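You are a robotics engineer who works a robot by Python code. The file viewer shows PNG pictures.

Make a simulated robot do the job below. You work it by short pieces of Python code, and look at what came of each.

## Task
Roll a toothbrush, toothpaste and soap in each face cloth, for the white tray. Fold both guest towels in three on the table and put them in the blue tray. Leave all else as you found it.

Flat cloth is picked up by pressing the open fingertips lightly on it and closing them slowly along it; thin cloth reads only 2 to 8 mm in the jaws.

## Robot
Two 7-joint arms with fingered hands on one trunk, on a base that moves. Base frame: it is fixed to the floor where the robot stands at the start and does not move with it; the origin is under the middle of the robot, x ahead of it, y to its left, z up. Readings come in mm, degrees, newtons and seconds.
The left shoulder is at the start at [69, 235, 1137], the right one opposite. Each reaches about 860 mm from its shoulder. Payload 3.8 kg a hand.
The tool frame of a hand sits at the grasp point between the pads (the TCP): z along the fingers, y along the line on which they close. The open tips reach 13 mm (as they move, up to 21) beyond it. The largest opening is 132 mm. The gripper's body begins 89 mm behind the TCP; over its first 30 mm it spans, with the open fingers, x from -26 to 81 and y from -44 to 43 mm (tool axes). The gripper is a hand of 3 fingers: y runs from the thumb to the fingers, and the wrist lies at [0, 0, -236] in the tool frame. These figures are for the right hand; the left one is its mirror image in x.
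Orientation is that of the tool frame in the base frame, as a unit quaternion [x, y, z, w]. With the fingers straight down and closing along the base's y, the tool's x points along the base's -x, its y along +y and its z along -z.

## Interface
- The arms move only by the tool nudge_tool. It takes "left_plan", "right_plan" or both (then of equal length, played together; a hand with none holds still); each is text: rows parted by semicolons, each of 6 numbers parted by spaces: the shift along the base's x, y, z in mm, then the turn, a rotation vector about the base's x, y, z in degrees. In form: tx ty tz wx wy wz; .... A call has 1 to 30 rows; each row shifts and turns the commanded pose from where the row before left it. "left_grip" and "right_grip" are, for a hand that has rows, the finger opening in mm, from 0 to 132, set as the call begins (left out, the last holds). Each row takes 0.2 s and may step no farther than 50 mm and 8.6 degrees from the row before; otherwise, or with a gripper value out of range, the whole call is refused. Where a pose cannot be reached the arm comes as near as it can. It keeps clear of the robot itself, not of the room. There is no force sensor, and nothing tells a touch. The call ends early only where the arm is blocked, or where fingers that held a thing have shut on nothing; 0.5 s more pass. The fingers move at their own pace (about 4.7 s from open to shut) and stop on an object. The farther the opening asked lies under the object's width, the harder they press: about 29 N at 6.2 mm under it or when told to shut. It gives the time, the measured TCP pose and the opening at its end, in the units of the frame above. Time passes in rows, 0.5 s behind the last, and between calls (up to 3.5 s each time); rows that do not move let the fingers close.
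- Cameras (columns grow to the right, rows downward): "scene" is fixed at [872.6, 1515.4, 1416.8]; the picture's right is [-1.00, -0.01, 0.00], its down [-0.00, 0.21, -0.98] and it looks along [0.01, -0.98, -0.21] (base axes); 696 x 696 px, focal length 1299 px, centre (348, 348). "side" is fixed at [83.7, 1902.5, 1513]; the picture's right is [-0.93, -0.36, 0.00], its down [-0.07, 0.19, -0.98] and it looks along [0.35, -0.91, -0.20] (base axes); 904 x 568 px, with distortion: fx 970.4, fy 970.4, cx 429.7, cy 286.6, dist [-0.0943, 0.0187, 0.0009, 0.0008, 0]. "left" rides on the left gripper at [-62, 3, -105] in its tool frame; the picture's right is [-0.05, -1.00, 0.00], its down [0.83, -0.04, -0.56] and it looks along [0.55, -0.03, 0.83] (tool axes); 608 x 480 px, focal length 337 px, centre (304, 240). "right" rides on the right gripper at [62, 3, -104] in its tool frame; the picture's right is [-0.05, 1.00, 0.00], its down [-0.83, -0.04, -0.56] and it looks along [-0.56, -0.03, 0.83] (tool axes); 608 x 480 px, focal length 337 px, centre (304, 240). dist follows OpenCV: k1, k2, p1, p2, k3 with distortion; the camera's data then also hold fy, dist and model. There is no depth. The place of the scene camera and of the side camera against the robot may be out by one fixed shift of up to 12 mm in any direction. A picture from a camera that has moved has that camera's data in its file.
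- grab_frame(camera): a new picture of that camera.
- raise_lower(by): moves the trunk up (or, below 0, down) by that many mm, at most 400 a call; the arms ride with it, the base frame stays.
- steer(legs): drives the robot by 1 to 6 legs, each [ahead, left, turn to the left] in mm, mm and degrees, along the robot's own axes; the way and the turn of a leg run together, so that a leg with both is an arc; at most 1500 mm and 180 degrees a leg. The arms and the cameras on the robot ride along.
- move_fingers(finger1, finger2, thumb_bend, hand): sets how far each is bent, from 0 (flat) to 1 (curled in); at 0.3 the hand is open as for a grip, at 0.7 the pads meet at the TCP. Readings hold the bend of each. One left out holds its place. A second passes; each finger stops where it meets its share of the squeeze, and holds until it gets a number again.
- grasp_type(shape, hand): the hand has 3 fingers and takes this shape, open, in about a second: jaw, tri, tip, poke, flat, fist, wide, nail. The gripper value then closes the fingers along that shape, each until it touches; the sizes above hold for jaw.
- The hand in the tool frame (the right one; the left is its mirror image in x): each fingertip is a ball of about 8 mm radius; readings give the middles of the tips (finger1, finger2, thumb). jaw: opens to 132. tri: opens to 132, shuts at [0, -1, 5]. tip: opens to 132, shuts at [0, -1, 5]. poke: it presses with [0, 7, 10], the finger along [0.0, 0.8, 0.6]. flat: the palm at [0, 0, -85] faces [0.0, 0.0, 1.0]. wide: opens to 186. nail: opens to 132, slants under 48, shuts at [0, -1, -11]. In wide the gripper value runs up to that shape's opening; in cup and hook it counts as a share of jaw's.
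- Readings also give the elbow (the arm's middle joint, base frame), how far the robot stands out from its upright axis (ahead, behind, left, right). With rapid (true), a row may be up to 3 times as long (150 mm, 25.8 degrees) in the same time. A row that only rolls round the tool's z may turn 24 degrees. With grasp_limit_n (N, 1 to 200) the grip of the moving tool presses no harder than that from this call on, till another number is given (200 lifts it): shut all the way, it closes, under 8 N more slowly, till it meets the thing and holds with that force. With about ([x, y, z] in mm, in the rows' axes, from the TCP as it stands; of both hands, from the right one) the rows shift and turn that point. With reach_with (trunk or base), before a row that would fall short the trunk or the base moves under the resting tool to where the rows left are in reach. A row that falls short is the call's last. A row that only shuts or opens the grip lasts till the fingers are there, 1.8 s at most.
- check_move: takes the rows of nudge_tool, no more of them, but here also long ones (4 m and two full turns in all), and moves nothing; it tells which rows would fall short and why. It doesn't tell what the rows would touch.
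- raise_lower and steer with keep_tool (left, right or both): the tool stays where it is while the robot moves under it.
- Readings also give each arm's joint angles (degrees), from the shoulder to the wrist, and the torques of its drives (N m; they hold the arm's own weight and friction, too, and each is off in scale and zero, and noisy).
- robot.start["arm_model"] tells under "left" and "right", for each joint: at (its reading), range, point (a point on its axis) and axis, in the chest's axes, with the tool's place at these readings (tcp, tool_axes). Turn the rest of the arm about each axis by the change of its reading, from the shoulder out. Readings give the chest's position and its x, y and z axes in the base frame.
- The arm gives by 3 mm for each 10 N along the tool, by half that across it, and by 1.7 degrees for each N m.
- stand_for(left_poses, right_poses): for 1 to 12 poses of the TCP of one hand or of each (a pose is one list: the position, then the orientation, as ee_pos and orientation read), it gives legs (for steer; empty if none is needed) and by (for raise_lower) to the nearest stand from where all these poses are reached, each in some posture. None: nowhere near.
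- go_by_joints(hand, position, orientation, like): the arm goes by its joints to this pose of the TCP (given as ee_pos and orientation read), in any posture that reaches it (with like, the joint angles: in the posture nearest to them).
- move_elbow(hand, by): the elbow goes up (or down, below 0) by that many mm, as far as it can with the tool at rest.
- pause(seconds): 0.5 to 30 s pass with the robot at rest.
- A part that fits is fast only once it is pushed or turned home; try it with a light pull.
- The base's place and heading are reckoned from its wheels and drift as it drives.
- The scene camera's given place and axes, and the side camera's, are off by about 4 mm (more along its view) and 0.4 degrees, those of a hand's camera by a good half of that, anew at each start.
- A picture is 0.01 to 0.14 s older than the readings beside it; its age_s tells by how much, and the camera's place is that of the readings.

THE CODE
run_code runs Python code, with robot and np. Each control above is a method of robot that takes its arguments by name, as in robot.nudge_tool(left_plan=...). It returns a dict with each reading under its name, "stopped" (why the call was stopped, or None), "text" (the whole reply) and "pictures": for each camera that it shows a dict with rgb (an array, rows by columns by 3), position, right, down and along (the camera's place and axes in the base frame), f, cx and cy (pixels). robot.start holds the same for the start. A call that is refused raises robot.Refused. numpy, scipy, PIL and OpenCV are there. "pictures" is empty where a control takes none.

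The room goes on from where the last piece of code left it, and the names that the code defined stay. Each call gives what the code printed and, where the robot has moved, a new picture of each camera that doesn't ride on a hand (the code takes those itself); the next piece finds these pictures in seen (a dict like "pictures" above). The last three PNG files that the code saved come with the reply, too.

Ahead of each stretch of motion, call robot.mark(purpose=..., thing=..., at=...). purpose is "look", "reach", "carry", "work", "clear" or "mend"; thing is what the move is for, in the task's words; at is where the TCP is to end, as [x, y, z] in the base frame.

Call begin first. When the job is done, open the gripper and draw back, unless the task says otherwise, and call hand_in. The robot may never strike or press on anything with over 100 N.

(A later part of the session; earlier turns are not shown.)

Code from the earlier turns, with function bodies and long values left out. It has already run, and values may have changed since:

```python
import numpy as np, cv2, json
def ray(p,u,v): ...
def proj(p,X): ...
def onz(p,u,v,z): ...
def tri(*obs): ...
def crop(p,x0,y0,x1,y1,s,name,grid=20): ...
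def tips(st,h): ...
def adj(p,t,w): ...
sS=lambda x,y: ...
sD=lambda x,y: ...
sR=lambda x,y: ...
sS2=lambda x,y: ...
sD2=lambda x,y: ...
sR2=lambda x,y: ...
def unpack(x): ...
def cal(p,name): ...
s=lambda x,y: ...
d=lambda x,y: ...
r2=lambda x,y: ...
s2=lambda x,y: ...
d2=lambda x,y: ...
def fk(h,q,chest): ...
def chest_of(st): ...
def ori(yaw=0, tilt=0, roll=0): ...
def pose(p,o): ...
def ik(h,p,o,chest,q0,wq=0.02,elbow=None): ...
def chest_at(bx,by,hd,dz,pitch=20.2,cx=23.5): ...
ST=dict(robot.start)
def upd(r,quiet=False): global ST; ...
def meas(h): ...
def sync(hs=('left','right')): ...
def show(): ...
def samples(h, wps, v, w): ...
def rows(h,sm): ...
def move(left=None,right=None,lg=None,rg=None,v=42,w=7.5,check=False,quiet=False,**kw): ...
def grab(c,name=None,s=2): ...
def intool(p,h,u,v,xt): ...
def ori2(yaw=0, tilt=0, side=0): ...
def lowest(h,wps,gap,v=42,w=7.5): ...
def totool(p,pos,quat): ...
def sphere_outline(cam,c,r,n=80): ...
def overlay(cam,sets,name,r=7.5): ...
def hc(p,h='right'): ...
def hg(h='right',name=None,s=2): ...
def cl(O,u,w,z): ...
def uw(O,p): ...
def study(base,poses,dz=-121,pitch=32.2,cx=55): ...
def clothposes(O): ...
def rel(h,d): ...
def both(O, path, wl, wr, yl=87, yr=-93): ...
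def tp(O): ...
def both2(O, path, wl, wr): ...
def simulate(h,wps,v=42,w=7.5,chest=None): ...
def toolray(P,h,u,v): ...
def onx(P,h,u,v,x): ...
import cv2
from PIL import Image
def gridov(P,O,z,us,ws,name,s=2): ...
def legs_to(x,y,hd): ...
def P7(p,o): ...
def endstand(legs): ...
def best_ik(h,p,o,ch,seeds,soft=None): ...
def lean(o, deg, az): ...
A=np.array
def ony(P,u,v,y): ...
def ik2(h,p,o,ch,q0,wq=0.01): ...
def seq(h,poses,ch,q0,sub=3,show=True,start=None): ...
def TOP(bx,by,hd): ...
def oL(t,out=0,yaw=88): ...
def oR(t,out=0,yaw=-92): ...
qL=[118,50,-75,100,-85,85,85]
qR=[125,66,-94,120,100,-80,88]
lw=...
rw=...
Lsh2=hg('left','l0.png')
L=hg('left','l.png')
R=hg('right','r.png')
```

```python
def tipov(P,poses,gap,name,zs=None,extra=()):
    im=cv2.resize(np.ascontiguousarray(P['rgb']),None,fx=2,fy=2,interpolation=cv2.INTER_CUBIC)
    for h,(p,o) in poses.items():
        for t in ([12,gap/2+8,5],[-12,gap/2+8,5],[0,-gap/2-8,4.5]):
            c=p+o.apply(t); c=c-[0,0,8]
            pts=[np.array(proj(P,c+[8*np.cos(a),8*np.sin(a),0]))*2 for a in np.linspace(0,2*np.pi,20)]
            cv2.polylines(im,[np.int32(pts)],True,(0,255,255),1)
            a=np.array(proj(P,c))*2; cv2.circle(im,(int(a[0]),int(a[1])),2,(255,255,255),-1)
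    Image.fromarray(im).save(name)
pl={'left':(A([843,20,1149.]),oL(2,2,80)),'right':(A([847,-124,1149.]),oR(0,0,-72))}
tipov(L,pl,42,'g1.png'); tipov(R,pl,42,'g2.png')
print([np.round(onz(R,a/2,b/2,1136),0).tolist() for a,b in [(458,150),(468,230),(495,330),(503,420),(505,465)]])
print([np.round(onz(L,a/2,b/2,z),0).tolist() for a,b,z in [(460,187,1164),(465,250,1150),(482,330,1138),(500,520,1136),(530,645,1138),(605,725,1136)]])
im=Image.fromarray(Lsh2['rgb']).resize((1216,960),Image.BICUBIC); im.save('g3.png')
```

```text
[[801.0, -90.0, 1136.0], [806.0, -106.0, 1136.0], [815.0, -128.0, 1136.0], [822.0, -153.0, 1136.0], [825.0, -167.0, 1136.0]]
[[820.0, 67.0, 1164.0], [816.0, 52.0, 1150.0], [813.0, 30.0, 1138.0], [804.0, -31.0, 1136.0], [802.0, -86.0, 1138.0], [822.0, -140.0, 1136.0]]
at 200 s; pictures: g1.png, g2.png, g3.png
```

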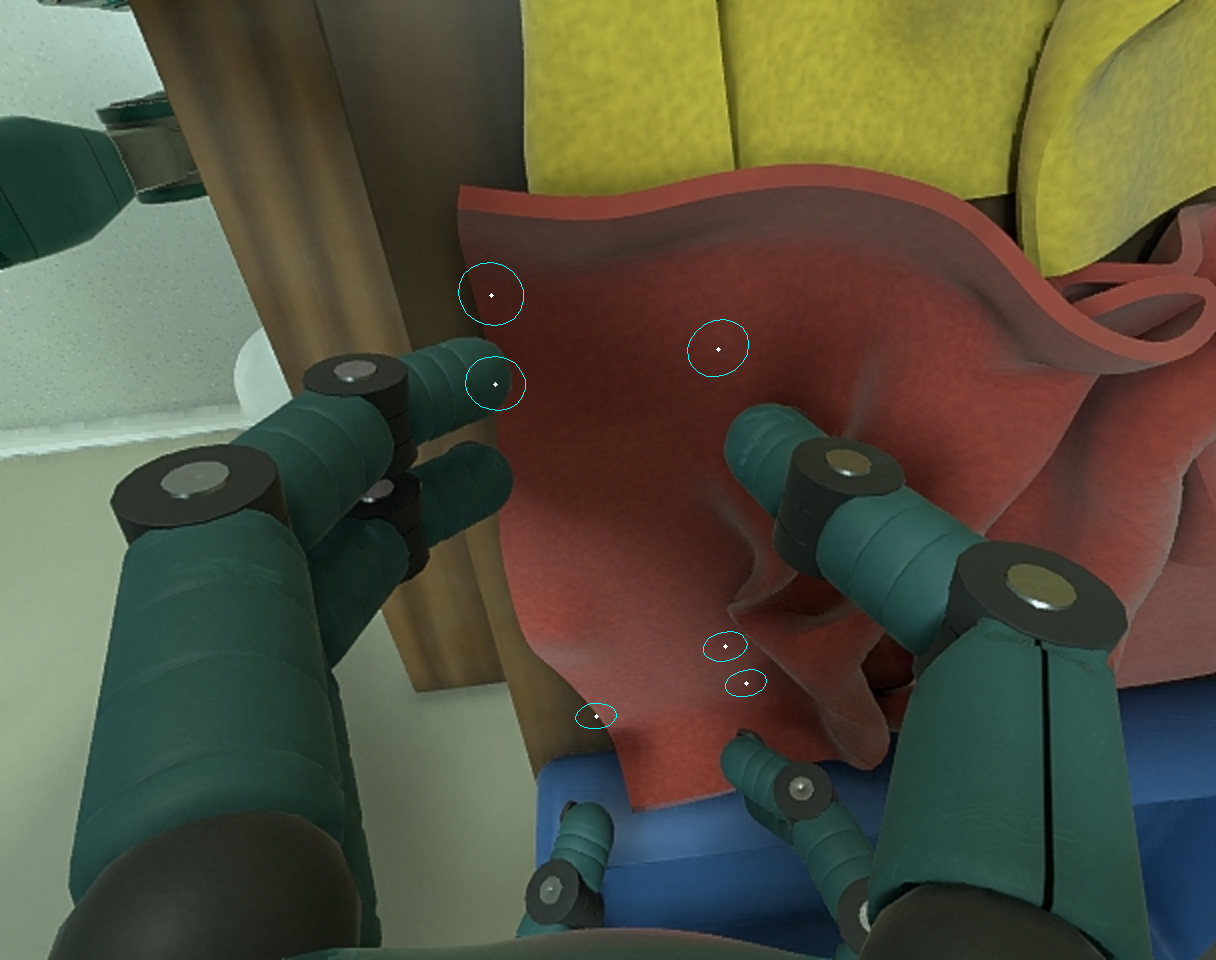

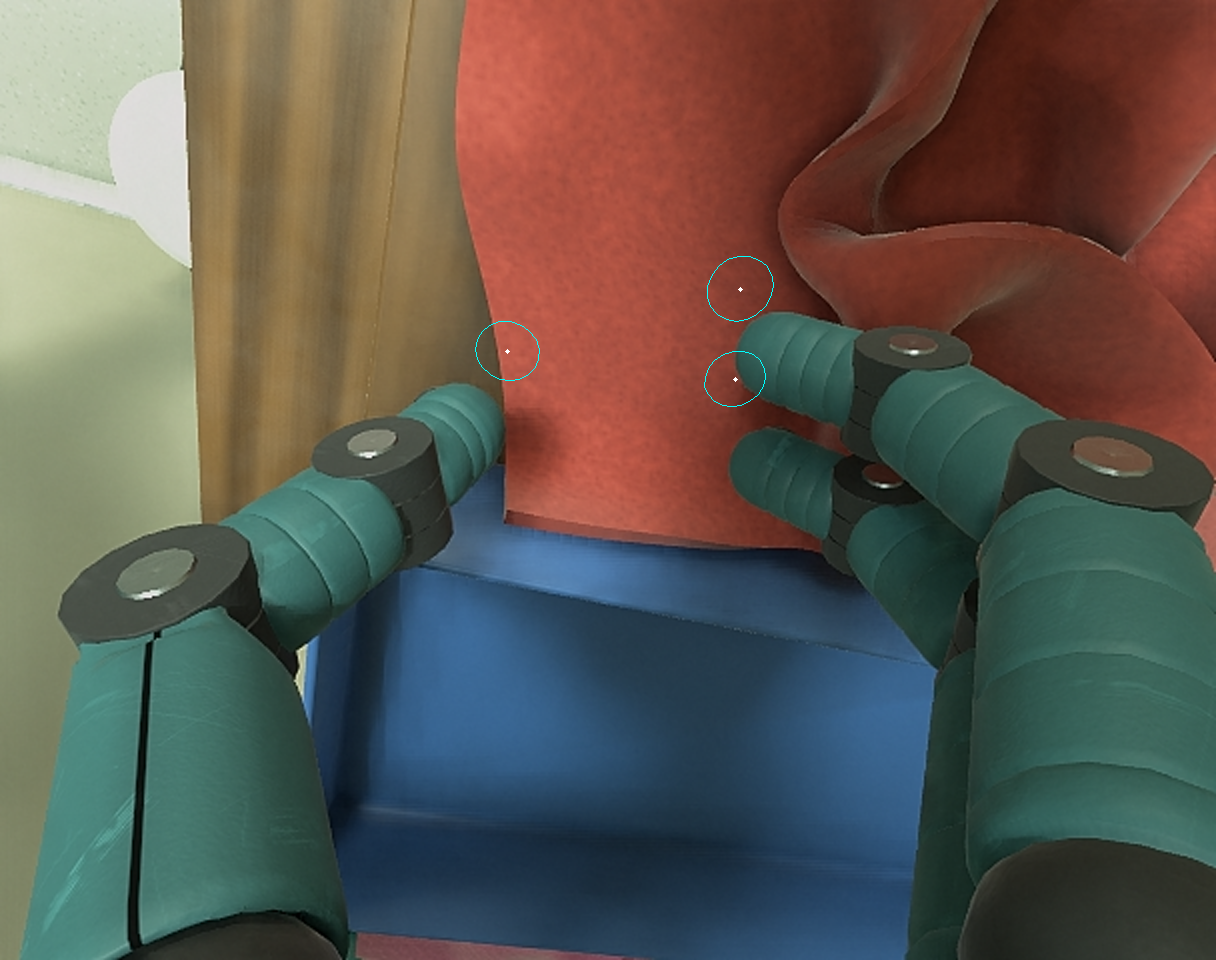

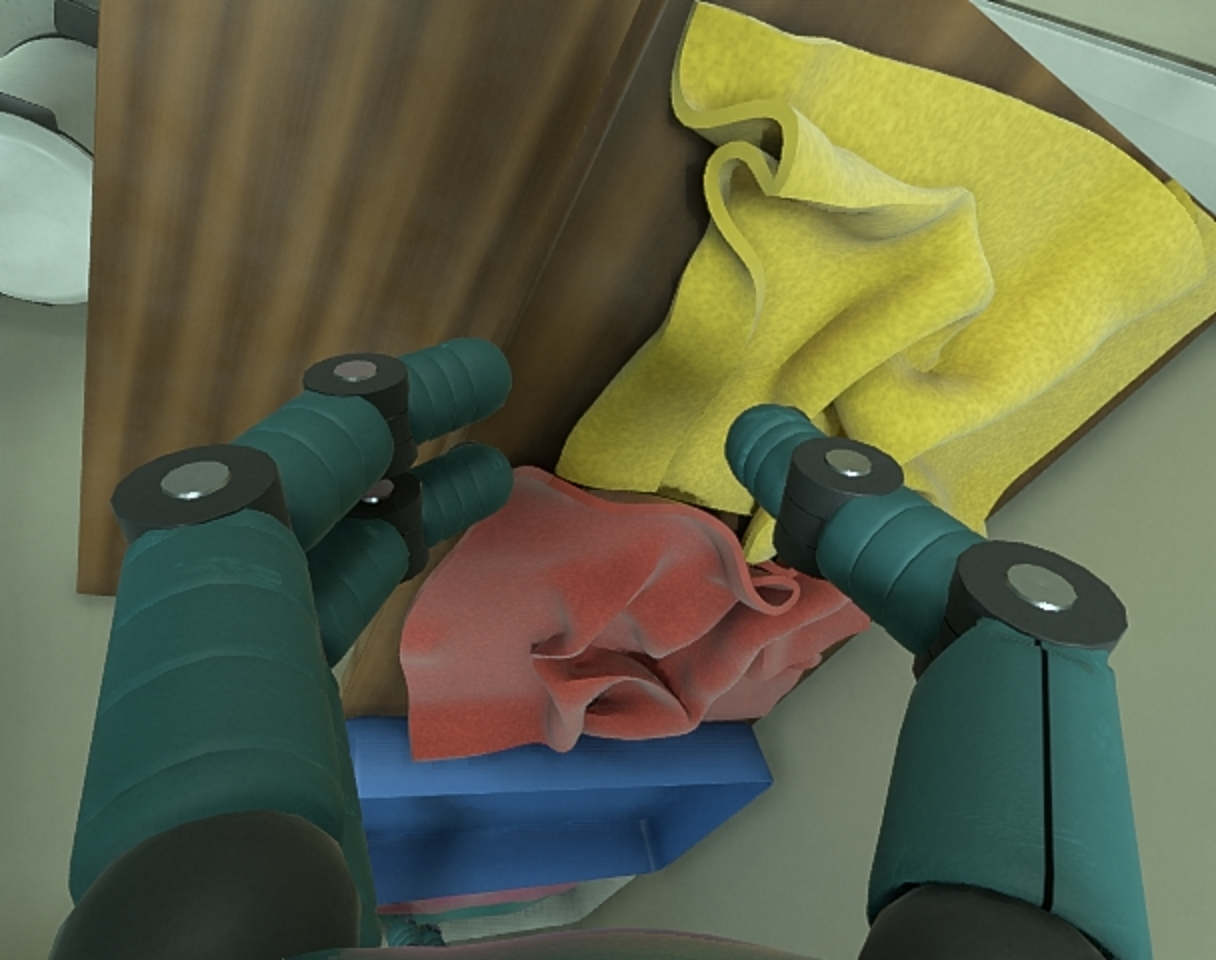

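```python
oLp=oL(1,1,80); oRp=oR(0,0,-72)
pL=A([844,20,1146.]); pR=A([850,-127,1146.])
r=move(left=[(pL+[0,0,12],oLp,1),(pL,oLp,2)],right=[(pR+[0,0,12],oRp,1),(pR,oRp,2)])
print(tips(ST,'left'),tips(ST,'right'))
L=hg('left','l.png'); R=hg('right','r.png')
```

```text
t 201.3 stopped None base [334.0, 110.1, 2.0] chest [317.9, 110.8, 1181.3]
left [ 844.1   20.3 1146.3] err [0.1 0.3 0.3] [ 0.3 -0.1 -0.2] gap 41.5 q [119.6, 7.3, -67.2, 33.1, -82.0, 103.7, 41.0] elb [638.0, 229.0, 1301.1]
right [ 850.1 -126.3 1146.8] err [0.1 0.7 0.8] [ 0.1  0.1 -0.2] gap 42.5 q [112.2, 65.2, -83.1, 79.4, 110.9, -99.1, 23.0] elb [611.2, -295.9, 1326.1]
[[ 817.4   36.8 1140.7]
 [ 814.    13.7 1140.8]
 [ 873.7   14.7 1143.1]] [[ 874.  -105.6 1141.8]
 [ 880.6 -128.7 1142.1]
 [ 822.  -135.4 1142. ]]
at 201 s; pictures: scene, side, l.png, r.png
```

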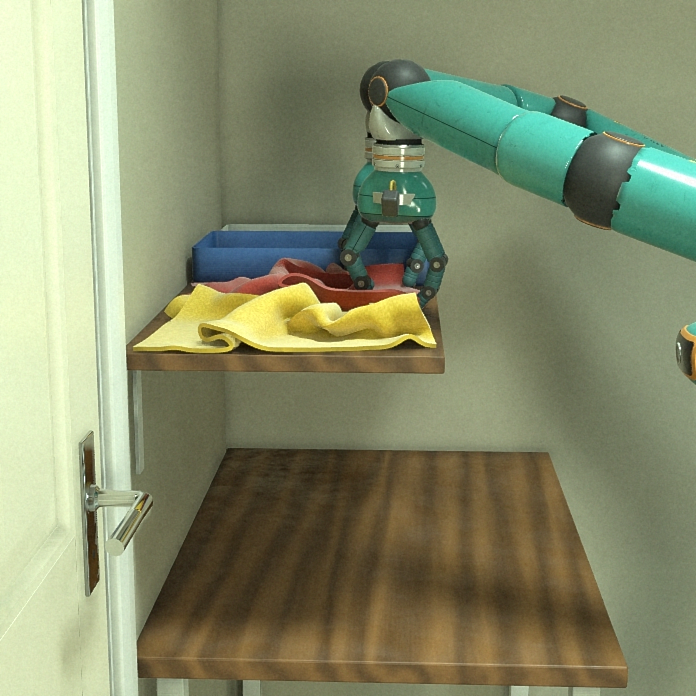

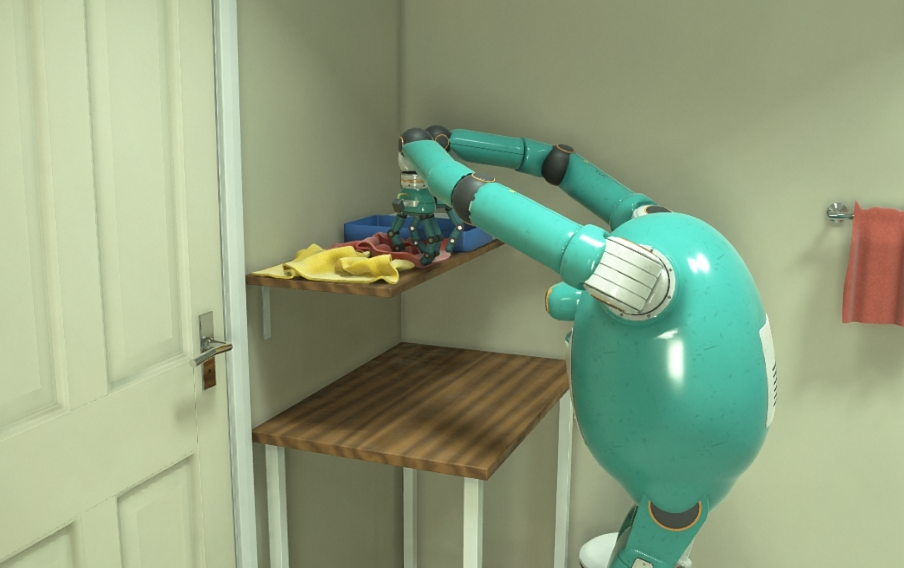

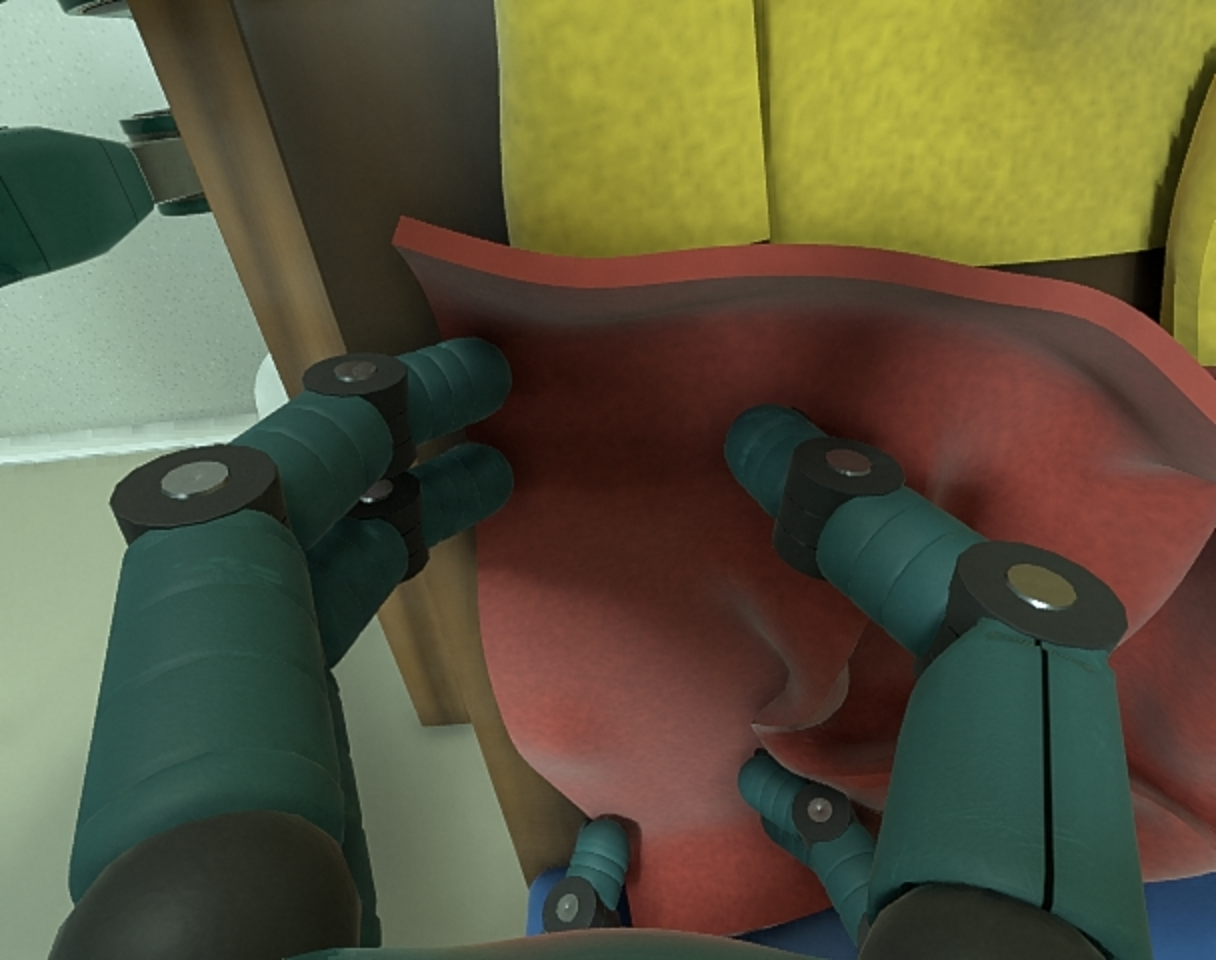

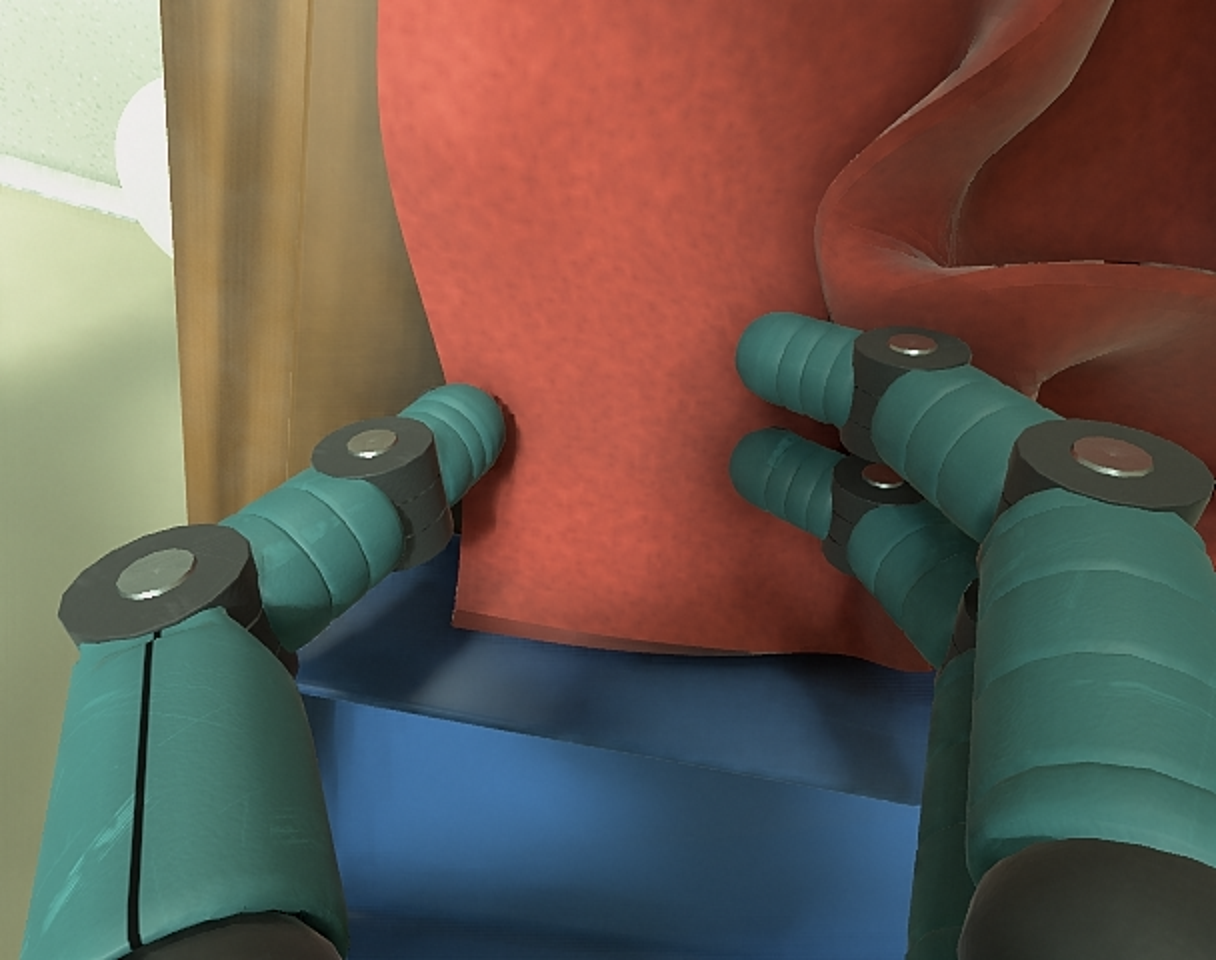

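```python
oLp=oL(0,1,80)
pL=A([845,20,1142.]); pR=A([850.5,-127,1142.])
r=move(left=[(pL,oLp,1)],right=[(pR,oRp,1)])
print(tips(ST,'left'),tips(ST,'right'))
```

```text
t 201.7 stopped None base [334.0, 110.1, 2.0] chest [316.8, 110.8, 1181.6]
left [ 843.6   20.8 1144.6] err [-1.4  0.8  2.6] [ 0.1 -0.  -0.2] gap 41.7 q [119.7, 6.0, -67.2, 29.9, -81.7, 104.3, 39.2] elb [635.0, 222.0, 1298.9]
right [ 850.5 -125.8 1145.5] err [0.  1.2 3.5] [ 0.2  0.  -0.2] gap 42.7 q [111.9, 65.1, -83.0, 79.3, 110.8, -98.8, 23.0] elb [612.0, -296.1, 1325.1]
[[ 818.4   37.9 1139.4]
 [ 814.4   14.3 1139.7]
 [ 873.1   15.2 1140.9]] [[ 874.4 -105.1 1140.5]
 [ 881.  -128.2 1140.9]
 [ 822.4 -134.9 1140.7]]
at 202 s; pictures: scene, side
```

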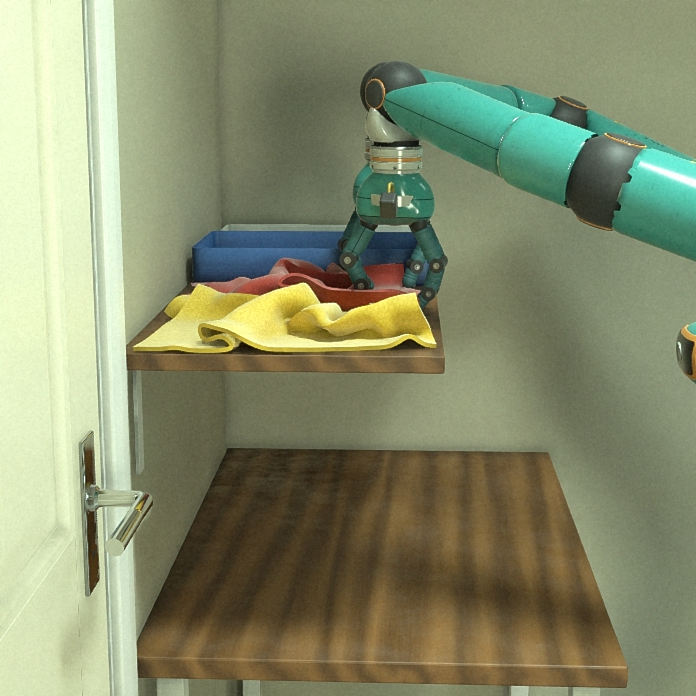

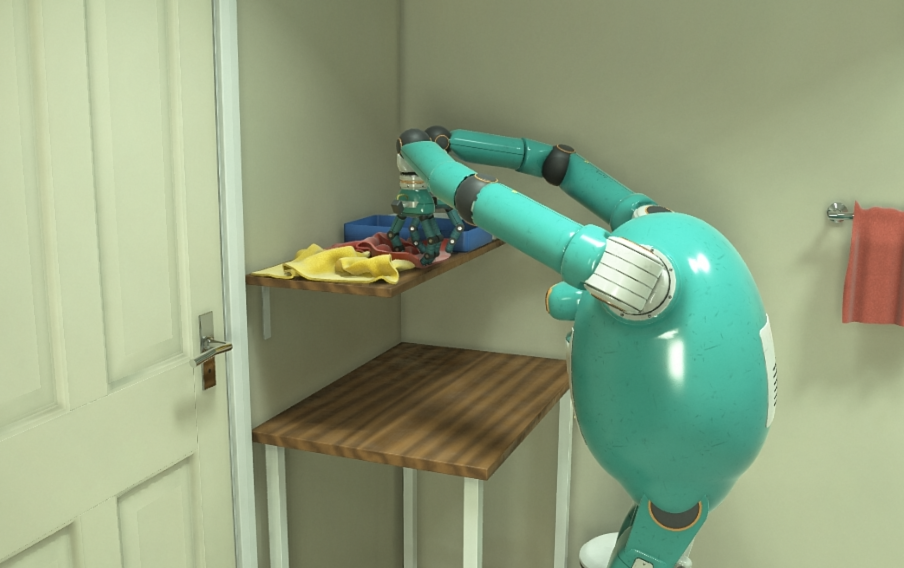

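```python
r=move(left=[(pL+[0,0,1],oLp,10)],right=[(pR+[0,0,1],oRp,10)],lg=0,rg=0,grasp_limit_n=7.8)
print(ST['left_fingertips'],ST['right_fingertips'])
L=hg('left','l.png'); R=hg('right','r.png')
```

```text
t 206.3 stopped None base [334.0, 110.1, 2.0] chest [317.3, 111.1, 1181.4]
left [ 843.5   20.3 1145.6] err [-1.5  0.3  2.6] [ 0.1 -0.2 -0.2] gap 0.0 q [120.0, 5.9, -67.2, 29.8, -81.7, 104.4, 39.1] elb [634.9, 221.1, 1300.0]
right [ 849.9 -125.7 1146.5] err [-0.6  1.3  3.5] [ 0.1 -0.1 -0.2] gap 0.0 q [112.1, 65.2, -82.9, 79.5, 110.8, -98.9, 23.1] elb [611.1, -297.0, 1326.0]
[[-12.1, 8.0, 5.3], [12.1, 6.7, 6.9], [-0.3, -11.1, 5.1]] [[11.8, 10.4, 5.0], [-12.2, 10.3, 6.3], [0.0, -8.2, 5.1]]
at 206 s; pictures: scene, side, l.png, r.png
```

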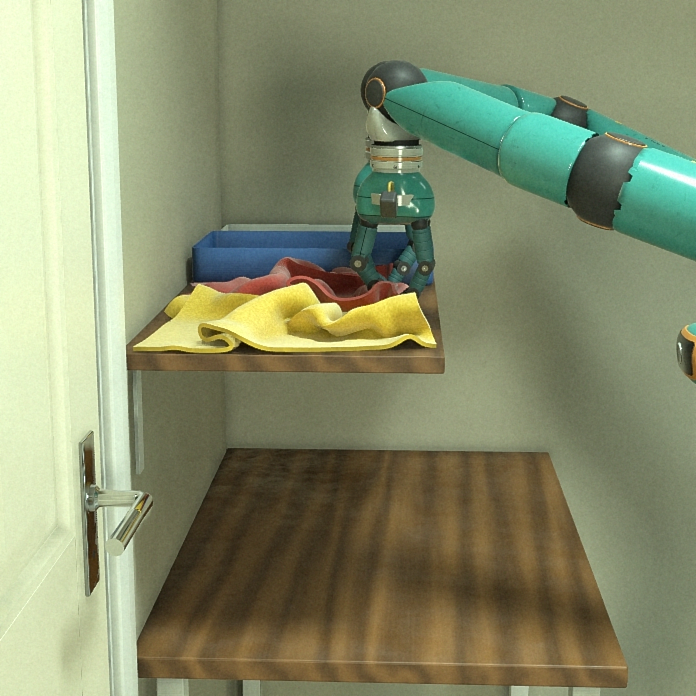

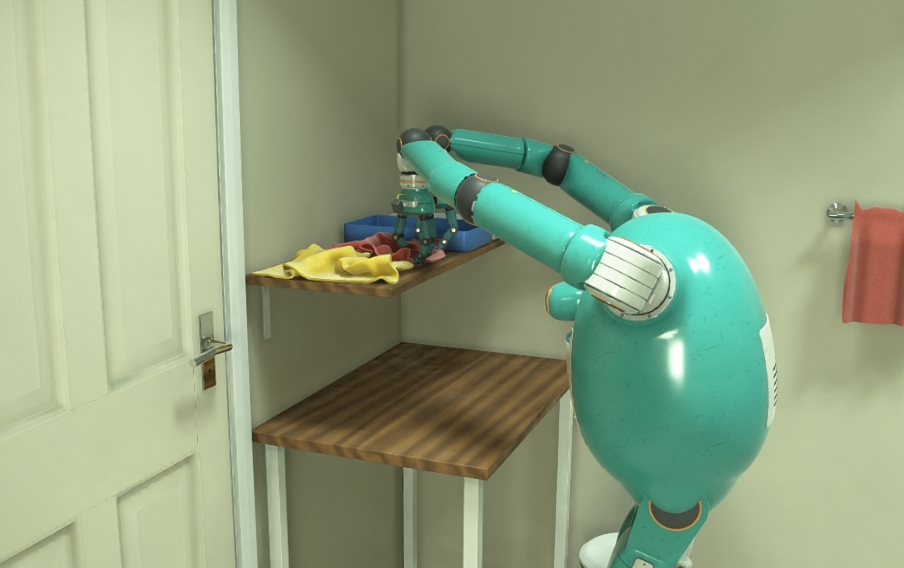

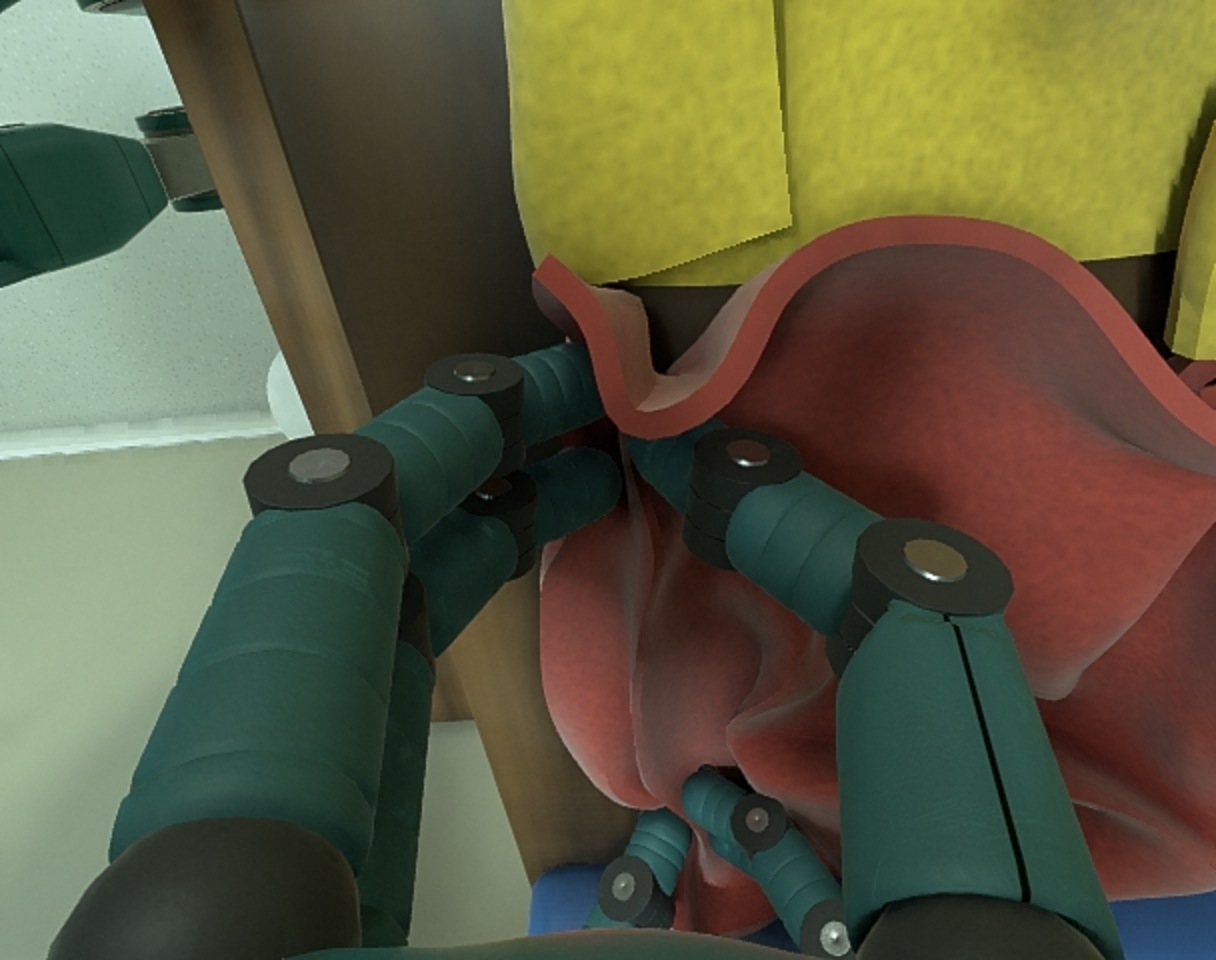

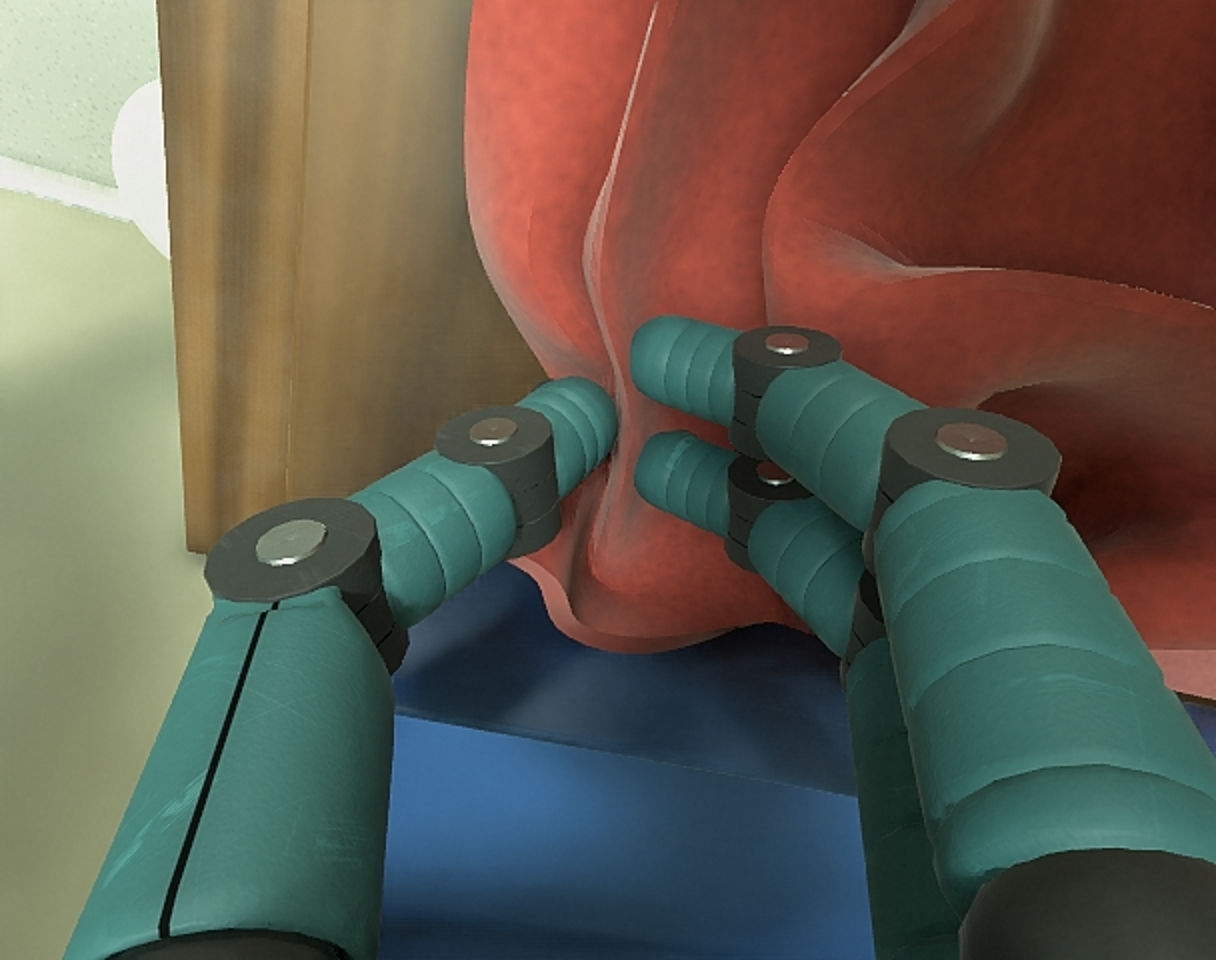

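```python
robot.mark(purpose="carry",thing="guest towel",at=[590,-5,1220])
r=move(left=[(A([844,21,1155.]),oLp,2),(A([825,26,1190.]),oL(8,3,83),2),(A([790,32,1235.]),oL(20,4,87),2)],
       right=[(A([850,-127,1155.]),oRp,2),(A([828,-125,1190.]),oR(8,0,-79),2),(A([787,-122,1235.]),oR(20,0,-87),2)])
print(ST['left_fingertips'],ST['right_fingertips'])
L=hg('left','l.png'); R=hg('right','r.png');S=grab('scene','s.png')
```

```text
t 208.7 stopped None base [334.0, 110.1, 2.0] chest [317.6, 111.0, 1182.1]
left [ 790.    32.3 1235.5] err [0.  0.3 0.5] [-0.   0.  -0.3] gap 0.0 q [123.3, 26.4, -63.6, 75.3, -84.8, 98.1, 72.1] elb [636.0, 323.8, 1357.9]
right [ 786.4 -120.9 1237. ] err [-0.6  1.1  2. ] [-0.1  0.3  0. ] gap 0.0 q [123.2, 79.7, -78.0, 105.3, 106.7, -95.4, 52.4] elb [537.9, -346.0, 1364.0]
[[-12.1, 8.0, 5.3], [12.1, 5.4, 6.4], [-0.3, -11.1, 5.1]] [[11.8, 10.4, 5.0], [-12.2, 10.3, 6.3], [0.3, -7.5, 4.2]]
at 209 s; pictures: scene, side, l.png, r.png, s.png
```

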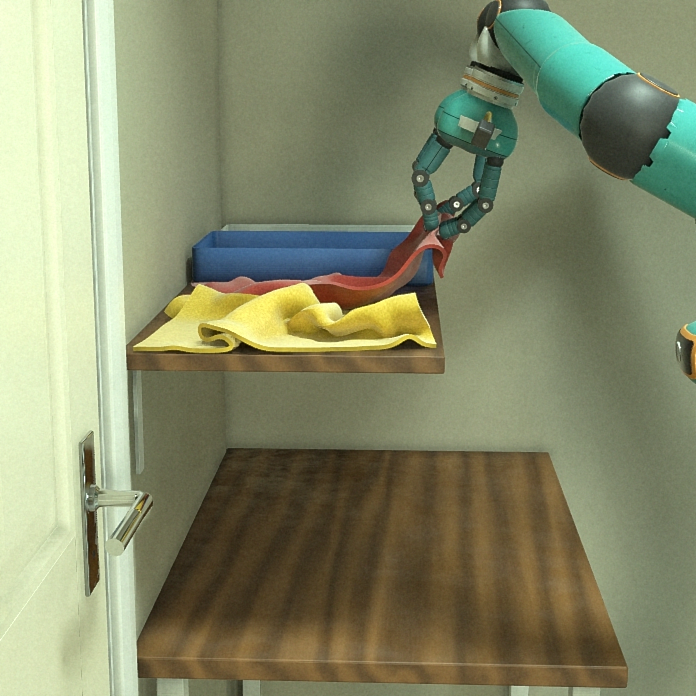

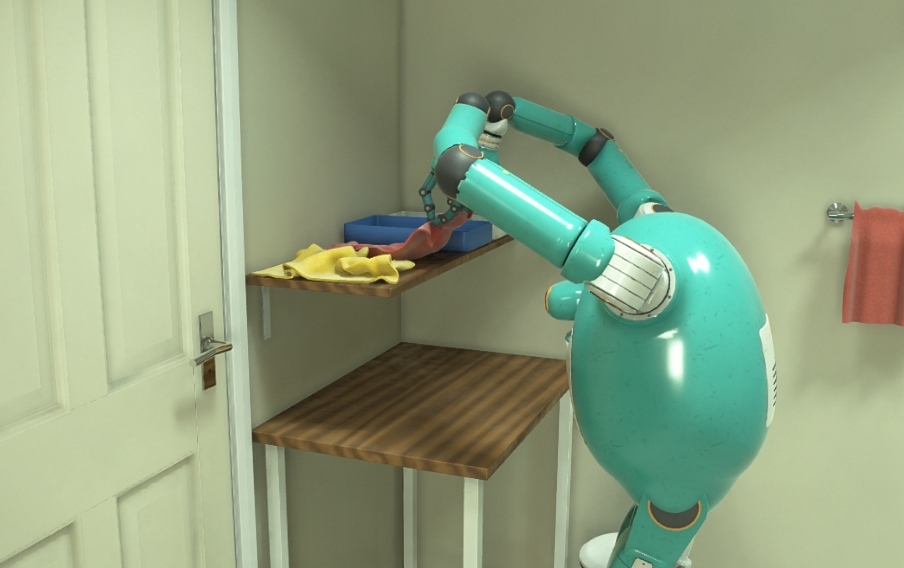

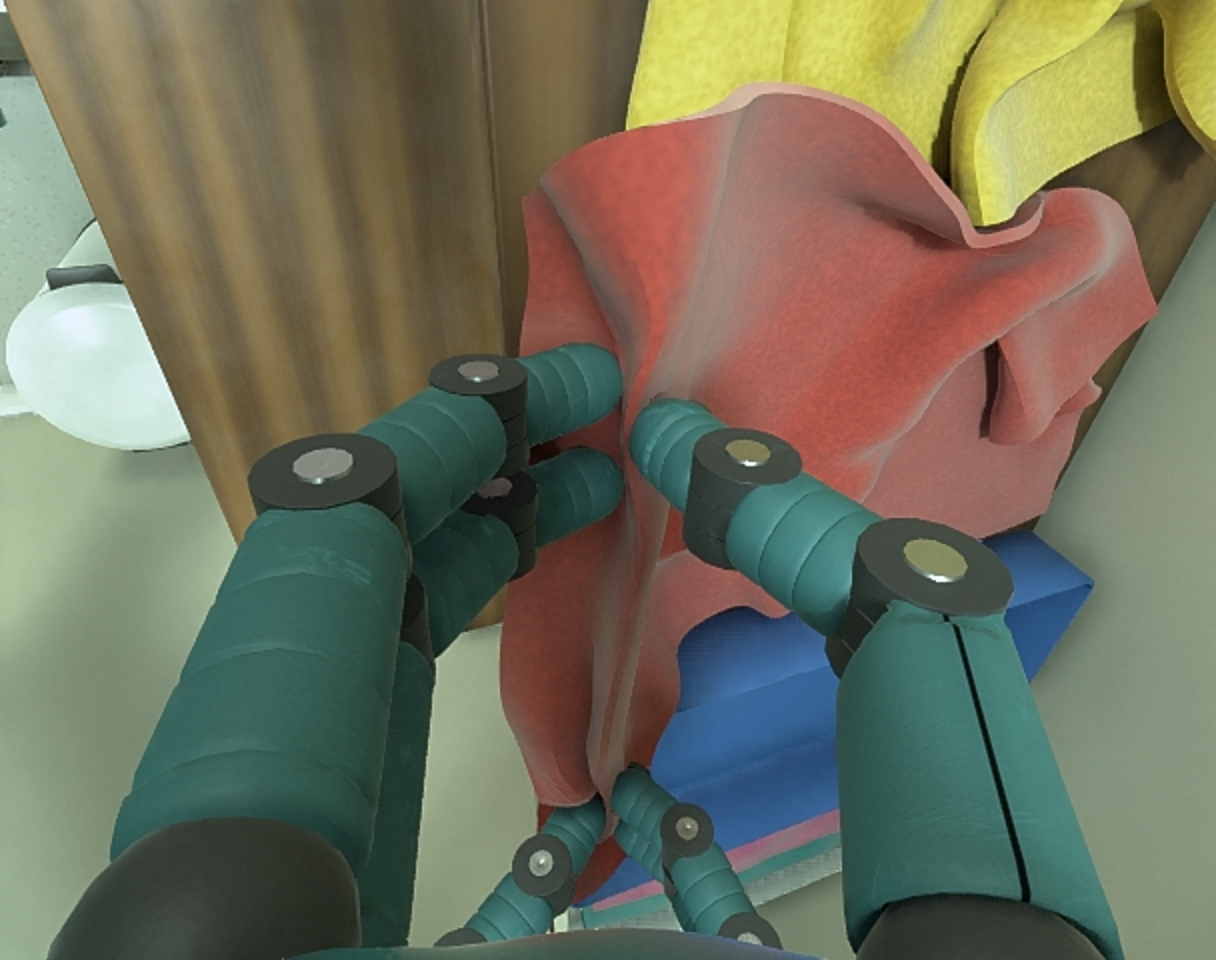

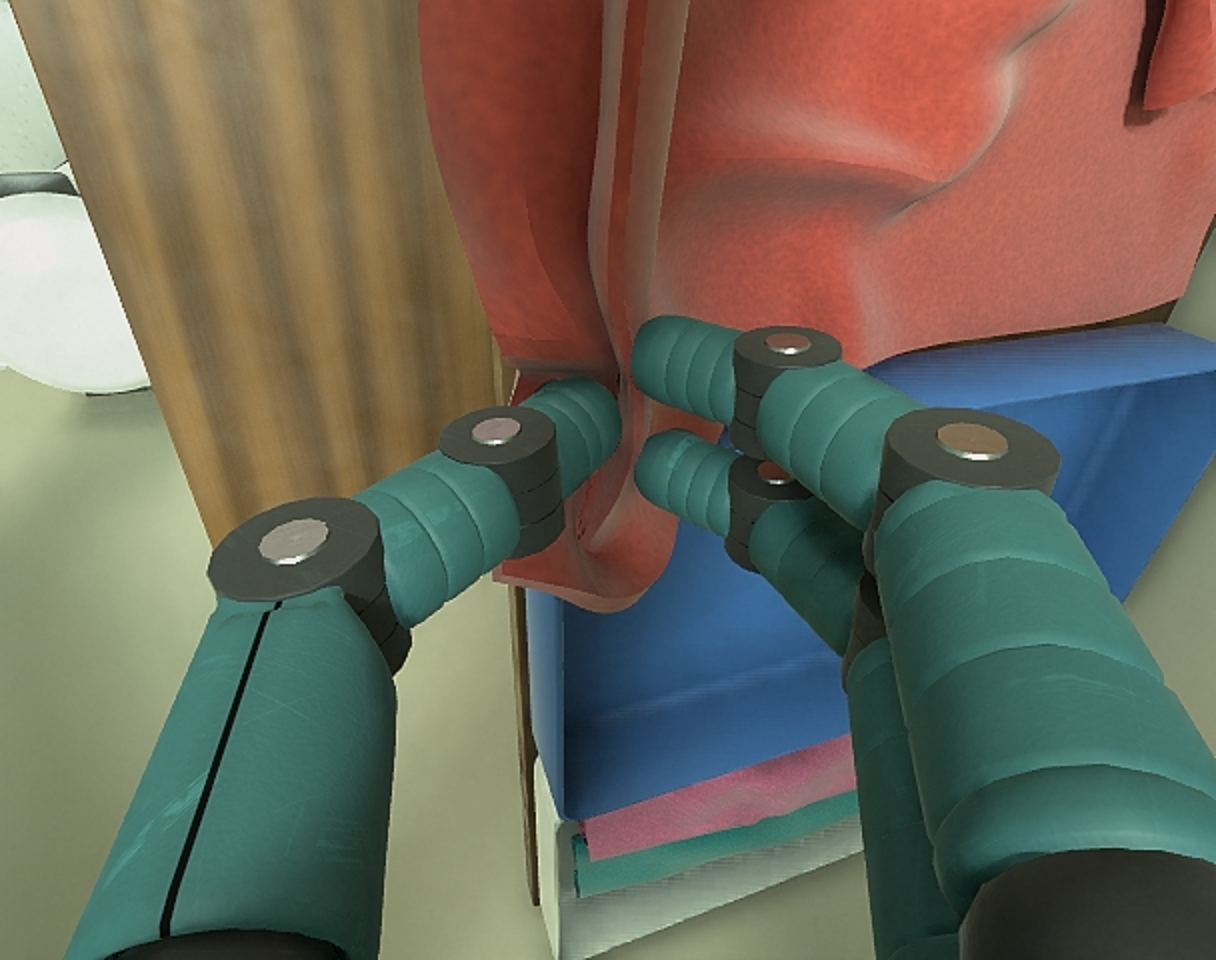

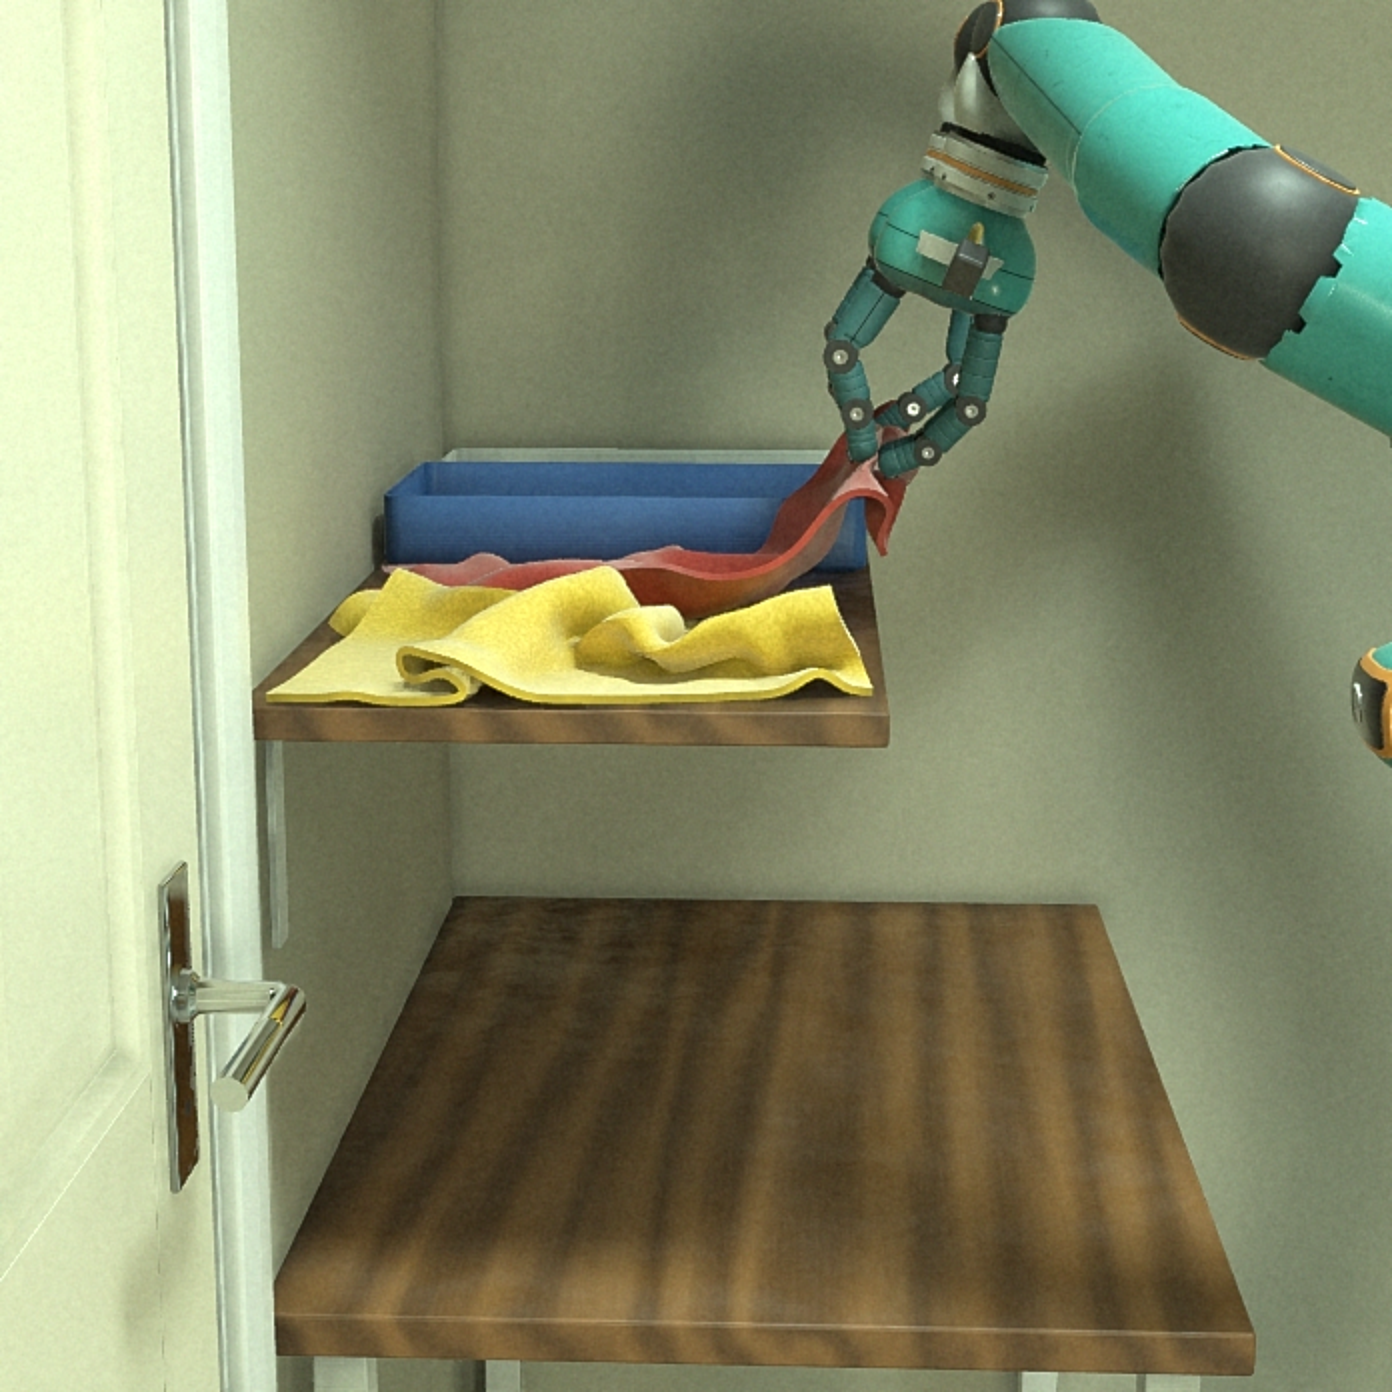

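```python
def two(c,t,sep=155,outL=0,outR=0,n=None,yaw=-2):
    c=np.array(c,float); a=np.radians(yaw); d=np.array([-np.sin(a),np.cos(a),0])*sep/2
    l=(c+d,oL(t,outL,90+yaw)); r=(c-d,oR(t,outR,-90+yaw))
    return (l+(n,),r+(n,)) if n else (l,r)
def plan(*items): return dict(left=[i[0] for i in items],right=[i[1] for i in items])
k=plan(two((745,-40,1320),33,154,5,0,4),two((715,-30,1400),46,154,5,0,3),two((700,-15,1460),55,154,5,0,3))
r_=move(**k,check=True)
if 'every row is in reach' in r_['text']:
    r=move(**k)
    print(ST['left_fingertips'],ST['right_fingertips'])
    L=hg('left','l.png'); R=hg('right','r.png');S=grab('scene','s.png')
```

```text
10 rows: every row is in reach
left fingertips at the last pose, as now bent (base frame): [[704.0, 73.0, 1450.0], [703.0, 49.0, 1452.0], [713.0, 61.0, 1466.0]]
right fingertips at the last pose, as now bent (base frame): [[709.0, -79.0, 1466.0], [708.0, -103.0, 1466.0], [697.0, -91.0, 1451.0]]
t 211.9 stopped None base [334.0, 110.1, 2.0] chest [317.6, 110.9, 1182.0]
left [ 702.4   61.6 1460. ] err [-0.3 -0.4  0. ] [-0.1 -0.1 -0.1] gap 0.0 q [147.3, 39.0, -60.8, 88.2, -92.1, 101.1, 78.1] elb [535.0, 362.9, 1475.1]
right [ 697.2  -91.  1460.6] err [-0.1  1.   0.6] [-0.2  0.2  0.1] gap 0.0 q [147.2, 79.1, -65.4, 108.4, 97.5, -106.1, 64.9] elb [482.0, -330.1, 1428.0]
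[[-12.4, 7.3, 4.7], [11.9, 5.3, 5.0], [-0.3, -11.1, 5.1]] [[12.1, 10.8, 6.3], [-12.1, 10.7, 6.2], [0.2, -7.5, 4.4]]
at 214 s; pictures: scene, side, l.png, r.png, s.png
```

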